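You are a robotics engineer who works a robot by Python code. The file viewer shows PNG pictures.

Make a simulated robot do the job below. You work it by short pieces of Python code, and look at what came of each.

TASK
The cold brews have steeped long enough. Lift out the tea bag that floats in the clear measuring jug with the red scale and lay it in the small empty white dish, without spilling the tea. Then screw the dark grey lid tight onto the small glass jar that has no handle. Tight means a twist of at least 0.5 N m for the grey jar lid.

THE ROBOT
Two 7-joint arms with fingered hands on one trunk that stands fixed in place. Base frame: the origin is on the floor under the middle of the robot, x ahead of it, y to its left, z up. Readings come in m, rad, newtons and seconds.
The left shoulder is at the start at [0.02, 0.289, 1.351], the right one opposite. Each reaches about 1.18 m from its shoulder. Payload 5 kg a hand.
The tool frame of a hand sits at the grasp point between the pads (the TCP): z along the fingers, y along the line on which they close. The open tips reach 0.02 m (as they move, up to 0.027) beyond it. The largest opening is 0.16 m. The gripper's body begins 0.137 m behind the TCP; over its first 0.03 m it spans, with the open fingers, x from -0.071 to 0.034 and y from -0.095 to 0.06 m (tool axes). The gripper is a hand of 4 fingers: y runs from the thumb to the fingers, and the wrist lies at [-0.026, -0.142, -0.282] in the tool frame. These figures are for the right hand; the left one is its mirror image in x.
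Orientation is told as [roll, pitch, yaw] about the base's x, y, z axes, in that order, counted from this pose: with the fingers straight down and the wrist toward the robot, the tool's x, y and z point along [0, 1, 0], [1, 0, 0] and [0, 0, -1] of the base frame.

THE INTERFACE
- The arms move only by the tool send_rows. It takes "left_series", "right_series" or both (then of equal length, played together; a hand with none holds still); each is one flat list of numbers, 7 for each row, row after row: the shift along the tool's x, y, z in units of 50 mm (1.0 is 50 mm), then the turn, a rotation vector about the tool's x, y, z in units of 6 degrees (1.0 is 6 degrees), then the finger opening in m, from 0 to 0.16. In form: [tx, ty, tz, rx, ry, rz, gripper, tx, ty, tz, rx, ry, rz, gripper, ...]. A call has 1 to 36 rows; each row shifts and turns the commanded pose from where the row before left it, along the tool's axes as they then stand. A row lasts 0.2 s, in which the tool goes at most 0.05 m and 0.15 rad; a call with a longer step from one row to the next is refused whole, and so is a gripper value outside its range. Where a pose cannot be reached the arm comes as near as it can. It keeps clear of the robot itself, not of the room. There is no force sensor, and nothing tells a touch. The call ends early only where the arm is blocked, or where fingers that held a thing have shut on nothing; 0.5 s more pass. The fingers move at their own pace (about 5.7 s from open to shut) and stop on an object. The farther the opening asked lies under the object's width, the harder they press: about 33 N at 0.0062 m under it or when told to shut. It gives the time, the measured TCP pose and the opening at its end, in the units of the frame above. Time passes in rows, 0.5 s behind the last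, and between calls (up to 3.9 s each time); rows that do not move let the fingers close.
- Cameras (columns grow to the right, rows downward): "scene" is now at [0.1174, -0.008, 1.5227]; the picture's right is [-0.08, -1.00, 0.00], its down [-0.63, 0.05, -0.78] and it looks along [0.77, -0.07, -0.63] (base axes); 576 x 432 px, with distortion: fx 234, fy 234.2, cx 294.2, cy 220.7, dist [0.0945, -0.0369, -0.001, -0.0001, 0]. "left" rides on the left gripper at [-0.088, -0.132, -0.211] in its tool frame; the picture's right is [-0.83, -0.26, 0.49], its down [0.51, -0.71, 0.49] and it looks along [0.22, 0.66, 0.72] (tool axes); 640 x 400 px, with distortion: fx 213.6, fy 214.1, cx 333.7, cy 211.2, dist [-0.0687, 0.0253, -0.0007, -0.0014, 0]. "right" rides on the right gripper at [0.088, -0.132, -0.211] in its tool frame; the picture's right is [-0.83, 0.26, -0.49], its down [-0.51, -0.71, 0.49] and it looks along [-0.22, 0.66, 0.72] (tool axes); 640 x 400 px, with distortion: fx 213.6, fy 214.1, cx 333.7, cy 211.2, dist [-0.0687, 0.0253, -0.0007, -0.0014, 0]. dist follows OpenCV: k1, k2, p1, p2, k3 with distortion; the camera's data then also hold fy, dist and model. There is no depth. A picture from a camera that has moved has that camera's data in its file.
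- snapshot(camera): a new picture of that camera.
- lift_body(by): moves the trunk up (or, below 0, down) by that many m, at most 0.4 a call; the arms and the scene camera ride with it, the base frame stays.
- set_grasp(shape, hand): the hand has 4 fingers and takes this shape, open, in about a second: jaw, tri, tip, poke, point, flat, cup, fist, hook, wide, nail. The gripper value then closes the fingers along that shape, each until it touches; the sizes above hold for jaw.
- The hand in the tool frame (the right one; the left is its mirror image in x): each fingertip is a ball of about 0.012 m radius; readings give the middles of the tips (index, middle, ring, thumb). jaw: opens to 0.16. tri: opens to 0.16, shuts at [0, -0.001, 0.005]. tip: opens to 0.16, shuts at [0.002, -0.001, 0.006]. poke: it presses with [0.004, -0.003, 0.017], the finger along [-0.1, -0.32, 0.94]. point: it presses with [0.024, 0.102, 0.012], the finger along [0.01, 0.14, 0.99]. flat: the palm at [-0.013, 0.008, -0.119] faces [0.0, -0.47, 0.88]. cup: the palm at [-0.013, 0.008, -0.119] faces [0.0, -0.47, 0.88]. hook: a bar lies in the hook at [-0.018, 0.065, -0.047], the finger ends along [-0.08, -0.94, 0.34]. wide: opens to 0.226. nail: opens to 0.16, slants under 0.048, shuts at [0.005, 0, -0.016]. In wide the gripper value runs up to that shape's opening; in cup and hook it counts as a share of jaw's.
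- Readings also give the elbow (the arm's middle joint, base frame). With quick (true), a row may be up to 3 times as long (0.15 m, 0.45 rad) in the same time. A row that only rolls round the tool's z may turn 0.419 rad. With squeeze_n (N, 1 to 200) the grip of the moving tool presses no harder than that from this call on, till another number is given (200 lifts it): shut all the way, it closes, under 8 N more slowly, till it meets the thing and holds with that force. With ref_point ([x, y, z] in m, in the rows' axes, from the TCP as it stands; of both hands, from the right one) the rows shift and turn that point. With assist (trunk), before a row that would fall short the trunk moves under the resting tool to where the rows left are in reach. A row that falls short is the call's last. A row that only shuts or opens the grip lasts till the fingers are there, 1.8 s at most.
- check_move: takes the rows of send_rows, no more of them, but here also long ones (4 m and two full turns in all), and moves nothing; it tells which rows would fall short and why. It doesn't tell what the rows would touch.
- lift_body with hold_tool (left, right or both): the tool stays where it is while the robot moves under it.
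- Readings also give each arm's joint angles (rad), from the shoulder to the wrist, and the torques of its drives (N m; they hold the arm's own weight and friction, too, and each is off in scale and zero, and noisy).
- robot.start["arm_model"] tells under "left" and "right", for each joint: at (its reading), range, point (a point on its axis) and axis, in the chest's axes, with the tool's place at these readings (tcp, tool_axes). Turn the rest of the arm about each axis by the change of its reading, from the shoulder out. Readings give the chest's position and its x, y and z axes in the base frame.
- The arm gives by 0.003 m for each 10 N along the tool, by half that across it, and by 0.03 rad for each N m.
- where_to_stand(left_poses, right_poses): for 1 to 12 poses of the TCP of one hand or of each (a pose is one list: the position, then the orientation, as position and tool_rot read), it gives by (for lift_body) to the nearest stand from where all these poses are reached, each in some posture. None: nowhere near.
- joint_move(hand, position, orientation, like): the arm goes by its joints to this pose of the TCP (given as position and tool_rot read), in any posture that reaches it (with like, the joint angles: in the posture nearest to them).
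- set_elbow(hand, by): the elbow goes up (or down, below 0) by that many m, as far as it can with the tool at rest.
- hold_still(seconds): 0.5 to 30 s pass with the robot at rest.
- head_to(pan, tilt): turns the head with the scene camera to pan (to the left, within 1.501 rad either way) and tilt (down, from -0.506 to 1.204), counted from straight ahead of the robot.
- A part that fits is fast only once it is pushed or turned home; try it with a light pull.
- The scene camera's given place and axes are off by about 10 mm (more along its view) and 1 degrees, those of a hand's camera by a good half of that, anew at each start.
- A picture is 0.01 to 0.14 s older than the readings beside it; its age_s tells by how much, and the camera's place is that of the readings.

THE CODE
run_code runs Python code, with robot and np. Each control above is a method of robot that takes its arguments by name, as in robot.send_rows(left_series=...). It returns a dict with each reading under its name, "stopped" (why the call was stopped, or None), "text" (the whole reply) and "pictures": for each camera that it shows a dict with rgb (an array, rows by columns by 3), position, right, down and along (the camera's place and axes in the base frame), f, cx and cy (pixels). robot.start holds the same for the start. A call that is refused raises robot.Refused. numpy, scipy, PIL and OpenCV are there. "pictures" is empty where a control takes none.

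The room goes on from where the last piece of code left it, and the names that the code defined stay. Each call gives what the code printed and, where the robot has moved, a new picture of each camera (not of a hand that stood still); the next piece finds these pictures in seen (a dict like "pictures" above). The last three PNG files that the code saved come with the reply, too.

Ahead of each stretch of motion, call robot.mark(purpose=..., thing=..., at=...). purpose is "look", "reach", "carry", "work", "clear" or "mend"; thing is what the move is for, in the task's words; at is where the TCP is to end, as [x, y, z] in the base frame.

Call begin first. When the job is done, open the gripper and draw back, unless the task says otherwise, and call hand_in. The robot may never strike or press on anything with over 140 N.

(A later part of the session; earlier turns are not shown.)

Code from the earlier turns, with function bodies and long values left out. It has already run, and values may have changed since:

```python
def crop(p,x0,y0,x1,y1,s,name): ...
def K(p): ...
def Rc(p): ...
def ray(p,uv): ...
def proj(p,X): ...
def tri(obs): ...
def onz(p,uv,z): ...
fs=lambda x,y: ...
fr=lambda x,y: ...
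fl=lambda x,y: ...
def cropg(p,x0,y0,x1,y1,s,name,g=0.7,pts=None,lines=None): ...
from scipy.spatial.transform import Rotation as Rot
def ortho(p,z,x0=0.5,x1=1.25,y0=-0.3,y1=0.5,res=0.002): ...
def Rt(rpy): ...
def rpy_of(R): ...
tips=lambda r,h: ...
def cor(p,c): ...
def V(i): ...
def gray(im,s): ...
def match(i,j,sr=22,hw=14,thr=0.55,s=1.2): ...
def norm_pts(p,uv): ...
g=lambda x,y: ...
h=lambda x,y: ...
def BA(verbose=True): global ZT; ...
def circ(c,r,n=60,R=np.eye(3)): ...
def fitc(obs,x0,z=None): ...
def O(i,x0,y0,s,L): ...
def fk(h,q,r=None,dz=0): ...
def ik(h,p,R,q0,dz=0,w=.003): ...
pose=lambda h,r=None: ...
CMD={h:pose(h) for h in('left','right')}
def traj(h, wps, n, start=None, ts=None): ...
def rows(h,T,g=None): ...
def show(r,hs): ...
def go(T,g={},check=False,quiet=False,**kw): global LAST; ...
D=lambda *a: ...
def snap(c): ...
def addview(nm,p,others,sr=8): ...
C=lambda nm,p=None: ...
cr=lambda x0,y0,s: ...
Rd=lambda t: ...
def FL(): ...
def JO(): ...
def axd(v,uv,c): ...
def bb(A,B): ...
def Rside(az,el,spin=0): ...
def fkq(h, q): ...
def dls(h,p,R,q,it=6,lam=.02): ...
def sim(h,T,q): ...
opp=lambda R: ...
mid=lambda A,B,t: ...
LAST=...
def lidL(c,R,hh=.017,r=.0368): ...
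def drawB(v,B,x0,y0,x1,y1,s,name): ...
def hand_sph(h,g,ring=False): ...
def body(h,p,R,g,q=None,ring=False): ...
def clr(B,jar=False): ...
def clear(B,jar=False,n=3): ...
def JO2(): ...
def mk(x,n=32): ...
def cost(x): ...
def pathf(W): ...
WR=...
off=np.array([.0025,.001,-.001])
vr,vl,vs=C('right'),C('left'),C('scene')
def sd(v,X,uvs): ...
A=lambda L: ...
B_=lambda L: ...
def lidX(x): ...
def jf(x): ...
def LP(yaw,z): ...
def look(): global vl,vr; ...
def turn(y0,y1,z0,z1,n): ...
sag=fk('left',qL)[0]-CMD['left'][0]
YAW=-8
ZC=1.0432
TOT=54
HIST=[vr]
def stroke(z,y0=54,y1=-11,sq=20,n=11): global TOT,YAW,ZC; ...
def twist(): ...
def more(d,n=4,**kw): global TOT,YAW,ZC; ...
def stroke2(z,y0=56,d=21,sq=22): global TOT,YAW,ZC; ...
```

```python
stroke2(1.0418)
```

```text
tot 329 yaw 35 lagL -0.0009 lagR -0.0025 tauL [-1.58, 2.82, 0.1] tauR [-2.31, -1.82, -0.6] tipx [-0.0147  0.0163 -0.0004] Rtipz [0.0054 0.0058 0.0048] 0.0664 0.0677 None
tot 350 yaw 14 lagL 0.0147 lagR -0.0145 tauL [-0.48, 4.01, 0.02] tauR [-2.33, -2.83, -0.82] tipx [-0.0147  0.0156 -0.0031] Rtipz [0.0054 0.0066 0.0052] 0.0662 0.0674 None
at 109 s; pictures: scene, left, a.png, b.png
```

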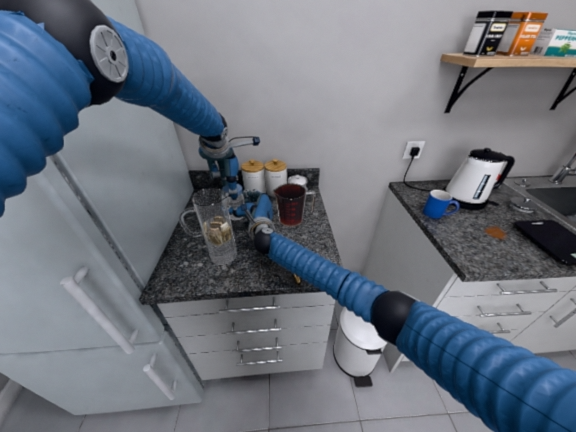

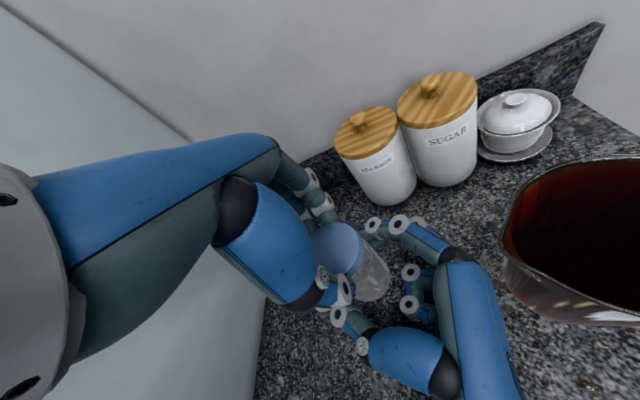

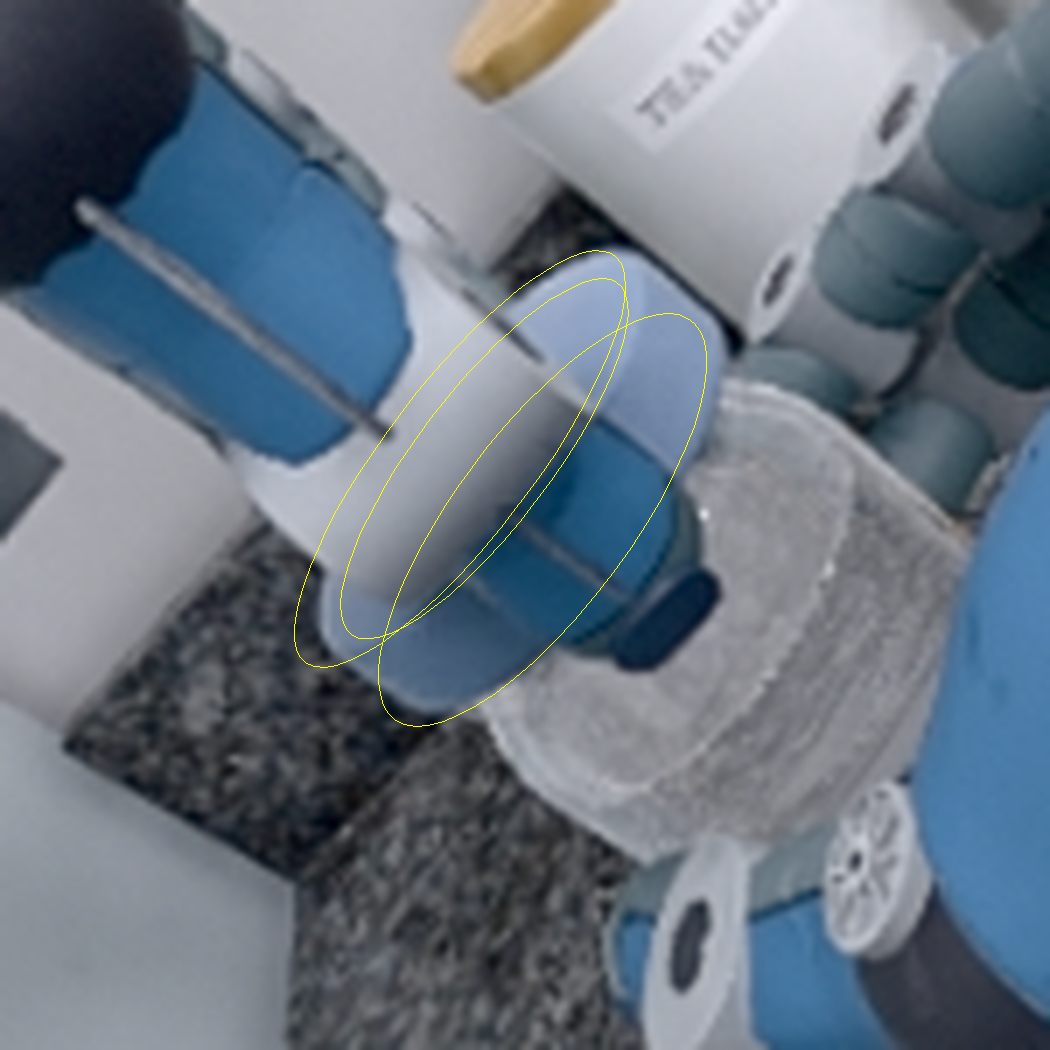

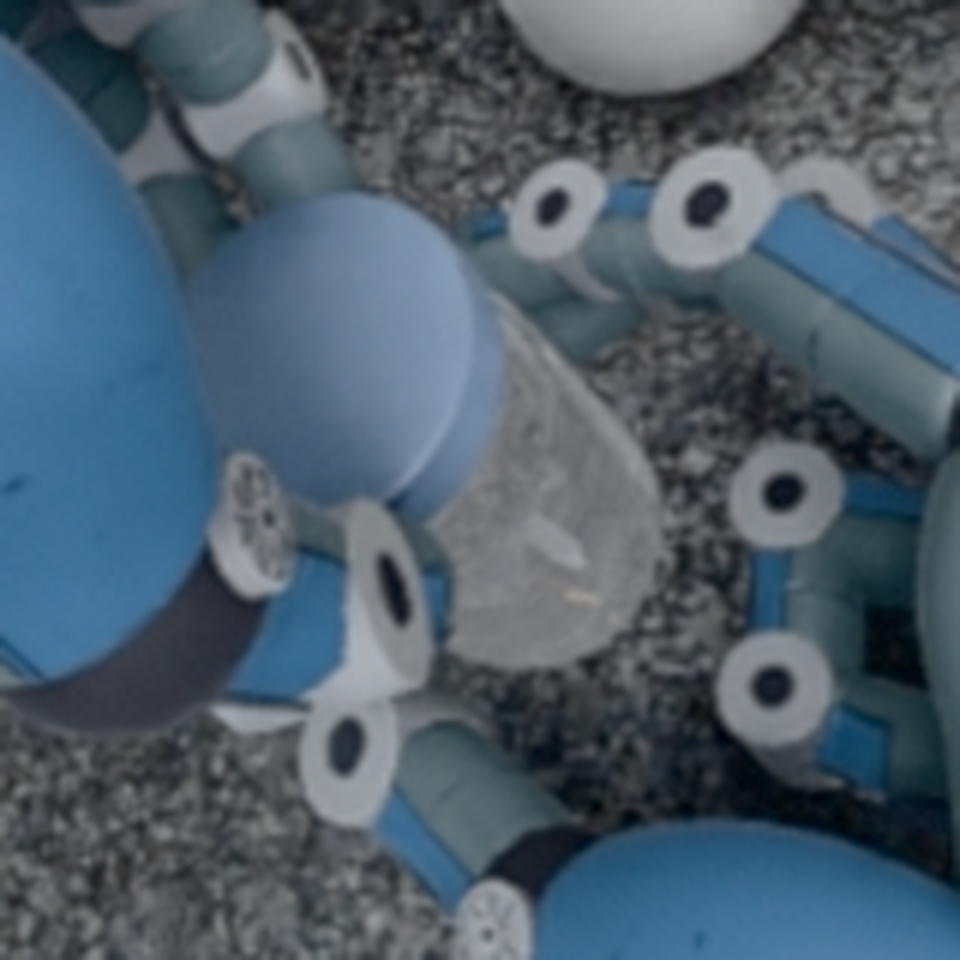

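```python
robot.mark(purpose='work',thing='dark grey lid, screw it tight',at=CMD['left'][0].tolist())
lag,t7=more(8,4,squeeze_n=30)
if lag<.026 and not LAST['stopped']: lag,t7=more(7,4)
show(LAST,['left','right']);look()
```

```text
tot 358 yaw 6 lagL 0.0223 lagR -0.0235 tauL [-0.34, 4.08, -0.1] tauR [-2.72, -2.75, -0.57] tipx [-0.0147  0.0156 -0.002 ] Rtipz [0.0054 0.0066 0.0052] 0.0661 0.067 None
tot 365 yaw -1 lagL 0.0345 lagR -0.0285 tauL [-0.31, 4.42, -0.46] tauR [-2.67, -3.28, -0.47] tipx [-0.0147  0.0156 -0.002 ] Rtipz [0.0054 0.0066 0.0052] 0.0658 0.0669 None
left [0.9536 0.1729 1.0444] [ 0.2 -0.5  1. ] open 0.0658 err mm [-3.2  0.4  3.7] rot err [ 0.004  -0.009   0.0345]
  q [2.044, -0.063, 0.134, 1.037, -0.436, -0.377, 0.456] tau [55.57, -2.41, 3.39, -22.04, -0.31, 4.42, -0.46] elbow [0.4329, 0.2558, 1.5256]
  tips [[-0.0147, 0.047, 0.0059], [0.0156, 0.0438, 0.0068], [0.045, -0.0069, -0.1032], [-0.002, -0.0464, 0.005]]
right [0.9552 0.1654 0.9794] [ 77.   -0.1 -39.1] open 0.0669 err mm [ 0.8 -2.4  1.5] rot err [-0.0012 -0.0016 -0.0285]
  q [0.831, -0.017, 2.112, 1.009, -0.634, 0.609, -0.339] tau [49.82, -14.88, 10.71, 35.39, -2.67, -3.28, -0.47] elbow [0.363, -0.2493, 1.0607]
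  tips [[0.015, 0.0447, 0.0054], [-0.0148, 0.0439, 0.0066], [-0.0455, -0.0077, -0.1028], [0.0008, -0.052, 0.0052]]
t 111.1 stopped None chest [0.0138, 0.0011, 1.3508]
at 111 s; pictures: scene, left, a.png, b.png
```

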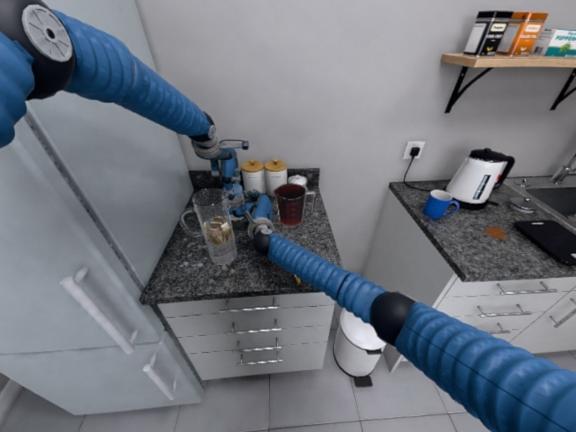

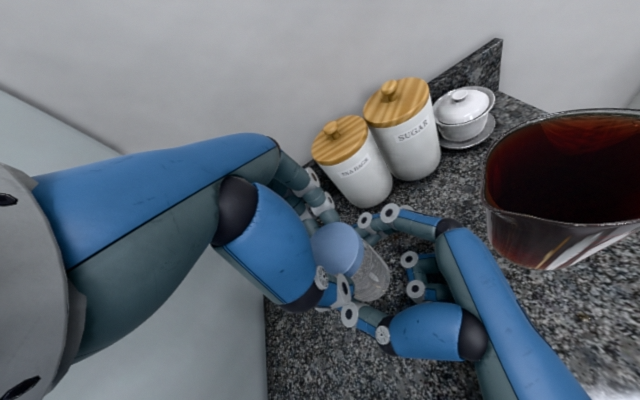

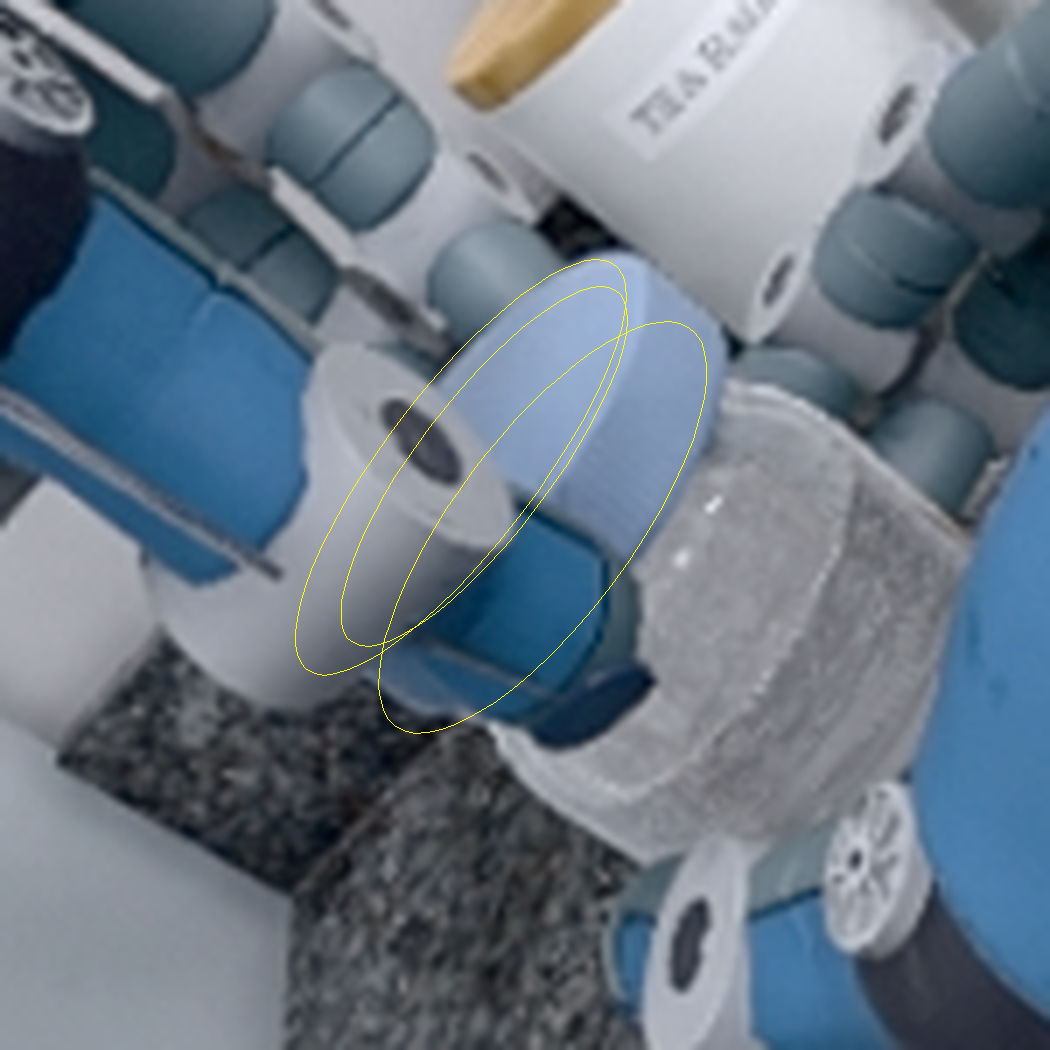

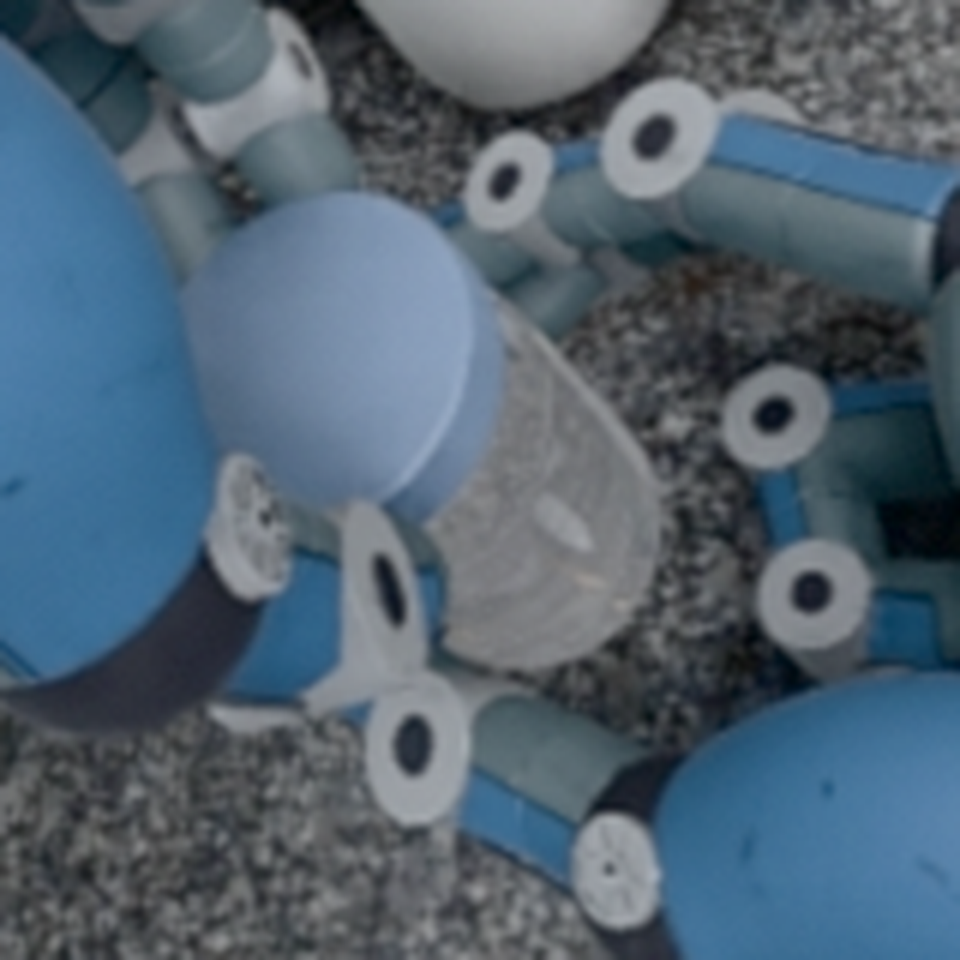

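```python
qL=np.array(LAST['left_joint angles']);qR=np.array(LAST['right_joint angles'])
pl=CMD['left'][0]
TL=[CMD['left']]*4+traj('left',[(pl+[0,0,.05],D(0,0,2)),([.92,.205,1.28],D(0,0,14))],16);TL+=[TL[-1]]*14
fB,_=pathf([CMD['right'],(WR[3][0]+off*.7,WR[3][1]),(WR[2][0]+off*.5,WR[2][1]),WR[1],([.77,-.07,1.225],Rside(62,5))])
TR=[CMD['right']]*11+fB(0,1,23)
gL=[.10]*34;gR=[0.]*5+[.108]*29
Q,e=sim('right',TR,qR);QL,eL=sim('left',[(p+sag,R) for p,R in TL],qL);ok=True
for k in range(1,34,2):
    A,B=body('right',*TR[k],.107 if k>6 else .07,Q[k]),body('left',*TL[k],.10,QL[k]);print(k,clear(A,k>10,2),clear(B,n=1),bb(A,B))
    ok&=clear(A)[0][0]>.01 and clear(B)[0][0]>.03 and bb(A,B)>.015 and (k<11 or clear(A,True)[0][0]>.006)
txt=robot.check_move(left_series=rows('left',TL,gL),right_series=rows('right',TR,gR))['text'];print(txt,ok)
if ok and txt.startswith('every row'):
    robot.mark(purpose='clear',thing='dark grey lid and small glass jar',at=TR[-1][0].tolist())
    r=go({'left':TL,'right':TR},{'left':gL,'right':gR})
    cropg(C('scene'),160,140,360,310,6,'a.png')
```

```text
1 [(0.016, 'top', 24), (0.022, 'pits', 33)] [(0.043, 'can1', 8)] 0.019
3 [(0.016, 'top', 24), (0.022, 'pits', 33)] [(0.043, 'can1', 8)] 0.019
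5 [(0.016, 'top', 24), (0.022, 'pits', 33)] [(0.044, 'can1', 8)] 0.029
7 [(0.016, 'top', 24), (0.022, 'pits', 33)] [(0.05, 'can1', 7)] 0.056
9 [(0.016, 'top', 24), (0.022, 'pits', 33)] [(0.064, 'can1', 6)] 0.089
11 [(0.011, 'jar', 0), (0.016, 'top', 29)] [(0.094, 'can1', 6)] 0.129
13 [(0.012, 'jar', 6), (0.014, 'top', 29)] [(0.102, 'fridge', 45)] 0.171
15 [(0.01, 'jar', 6), (0.016, 'top', 29)] [(0.105, 'fridge', 45)] 0.209
17 [(0.012, 'jar', 6), (0.025, 'spout', 10)] [(0.107, 'fridge', 45)] 0.214
19 [(0.023, 'pit', 4), (0.024, 'spout', 18)] [(0.108, 'fridge', 45)] 0.181
21 [(0.022, 'jug', 28), (0.025, 'pit', 1)] [(0.108, 'fridge', 45)] 0.144
23 [(0.028, 'pits', 1), (0.033, 'jug', 28)] [(0.108, 'fridge', 45)] 0.125
25 [(0.051, 'pits', 0), (0.058, 'pit', 0)] [(0.108, 'fridge', 45)] 0.137
27 [(0.083, 'jug', 24), (0.087, 'pits', 0)] [(0.108, 'fridge', 45)] 0.169
29 [(0.104, 'jug', 24), (0.126, 'pits', 0)] [(0.108, 'fridge', 45)] 0.205
31 [(0.12, 'jug', 24), (0.135, 'jugh', 24)] [(0.108, 'fridge', 45)] 0.233
33 [(0.126, 'jug', 24), (0.138, 'jugh', 24)] [(0.108, 'fridge', 45)] 0.243
every row is in reach
left fingertips at the last pose, as now bent (base frame): [[0.965, 0.2, 1.277], [0.955, 0.23, 1.277], [0.898, 0.246, 1.387], [0.872, 0.191, 1.278]]
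right fingertips at the last pose, as now bent (base frame): [[0.809, -0.088, 1.242], [0.811, -0.085, 1.212], [0.716, -0.155, 1.172], [0.725, -0.042, 1.227]] True
left [0.9158 0.2031 1.2835] [ 0.1 -0.2 13.8] open 0.1002 err mm [-4.2 -1.9  3.5] rot err [ 0.0017 -0.0027 -0.0033]
  q [2.374, -0.072, 0.117, 1.065, -0.382, -0.719, 0.578] tau [48.77, 2.9, -1.83, -23.11, -0.9, 3.13, 0.26] elbow [0.356, 0.2536, 1.6496]
  tips [[-0.016, 0.0619, 0.0065], [0.0156, 0.0618, 0.006], [0.0455, -0.0103, -0.0872], [0.0003, -0.0633, 0.0053]]
right [ 0.7684 -0.0708  1.2268] [ 95.1  -0.2 -27.9] open 0.1091 err mm [-1.6 -0.8  1.8] rot err [-0.0006 -0.0031  0.0017]
  q [0.714, 0.761, 2.217, 2.032, -0.339, 0.585, -0.244] tau [39.57, 7.08, 21.45, 24.1, -2.43, -1.66, -0.61] elbow [0.259, -0.574, 1.1048]
  tips [[0.0148, 0.0662, 0.0067], [-0.0147, 0.0659, 0.0067], [-0.0458, -0.011, -0.0868], [-0.0002, -0.0675, 0.005]]
t 120.0 stopped None chest [0.0122, -0.0019, 1.3484]
at 120 s; pictures: scene, right, left, a.png
```

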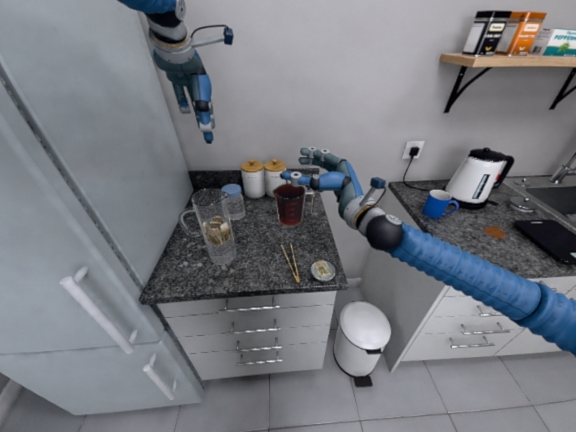

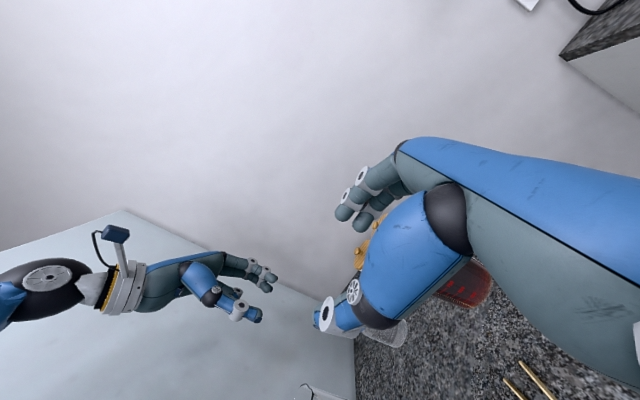

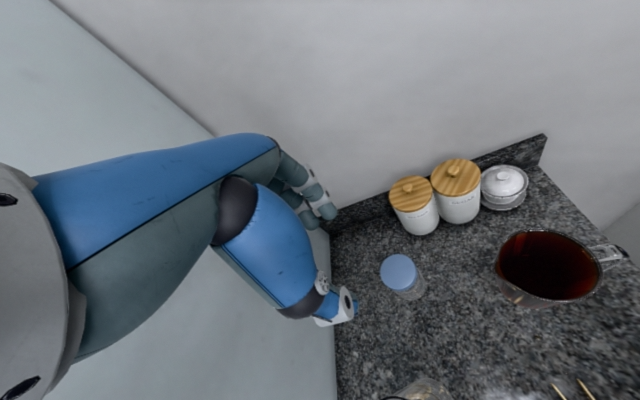

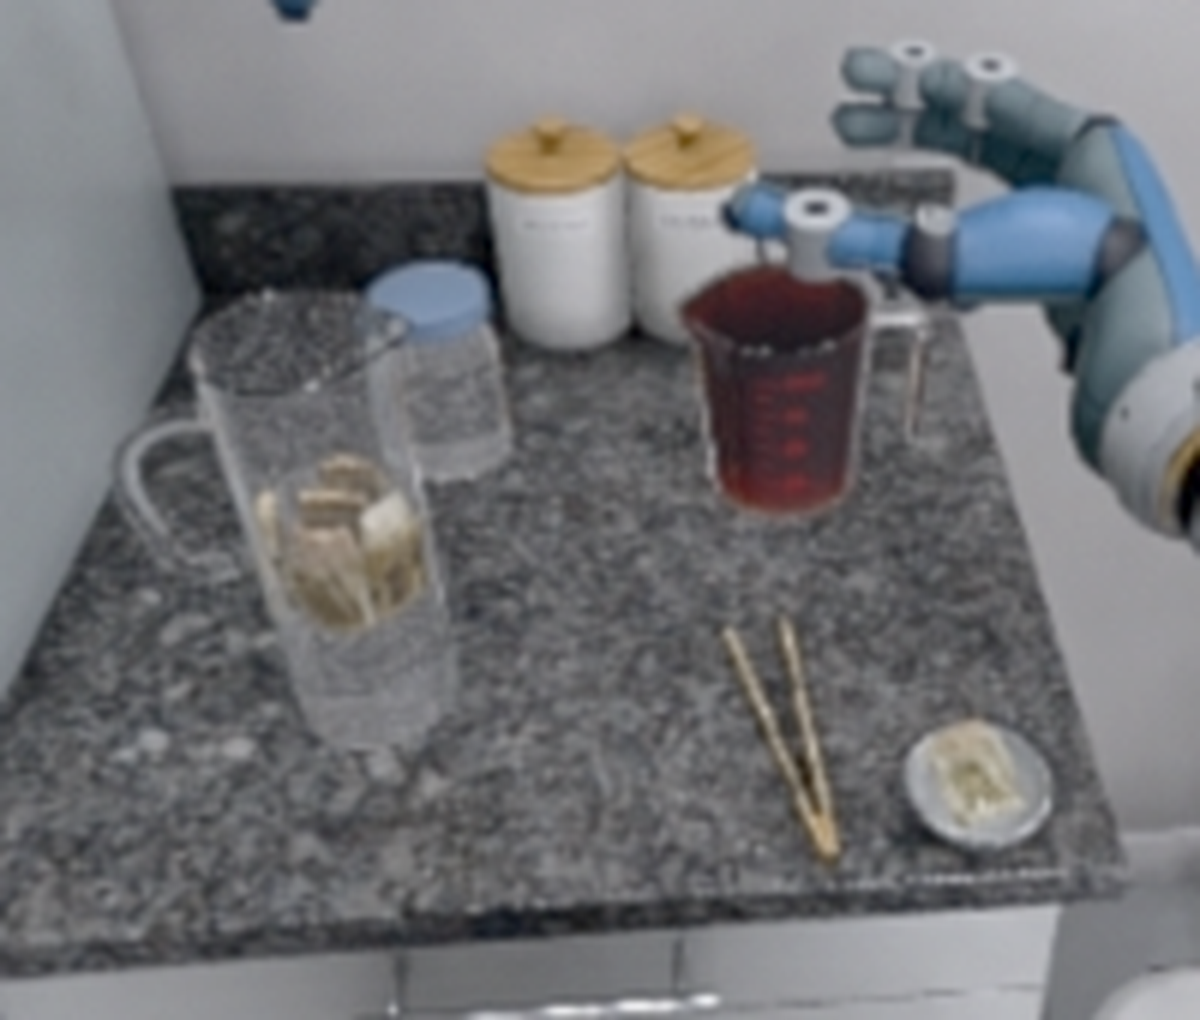

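Request:
hand_in()

```text
Handed in.
```

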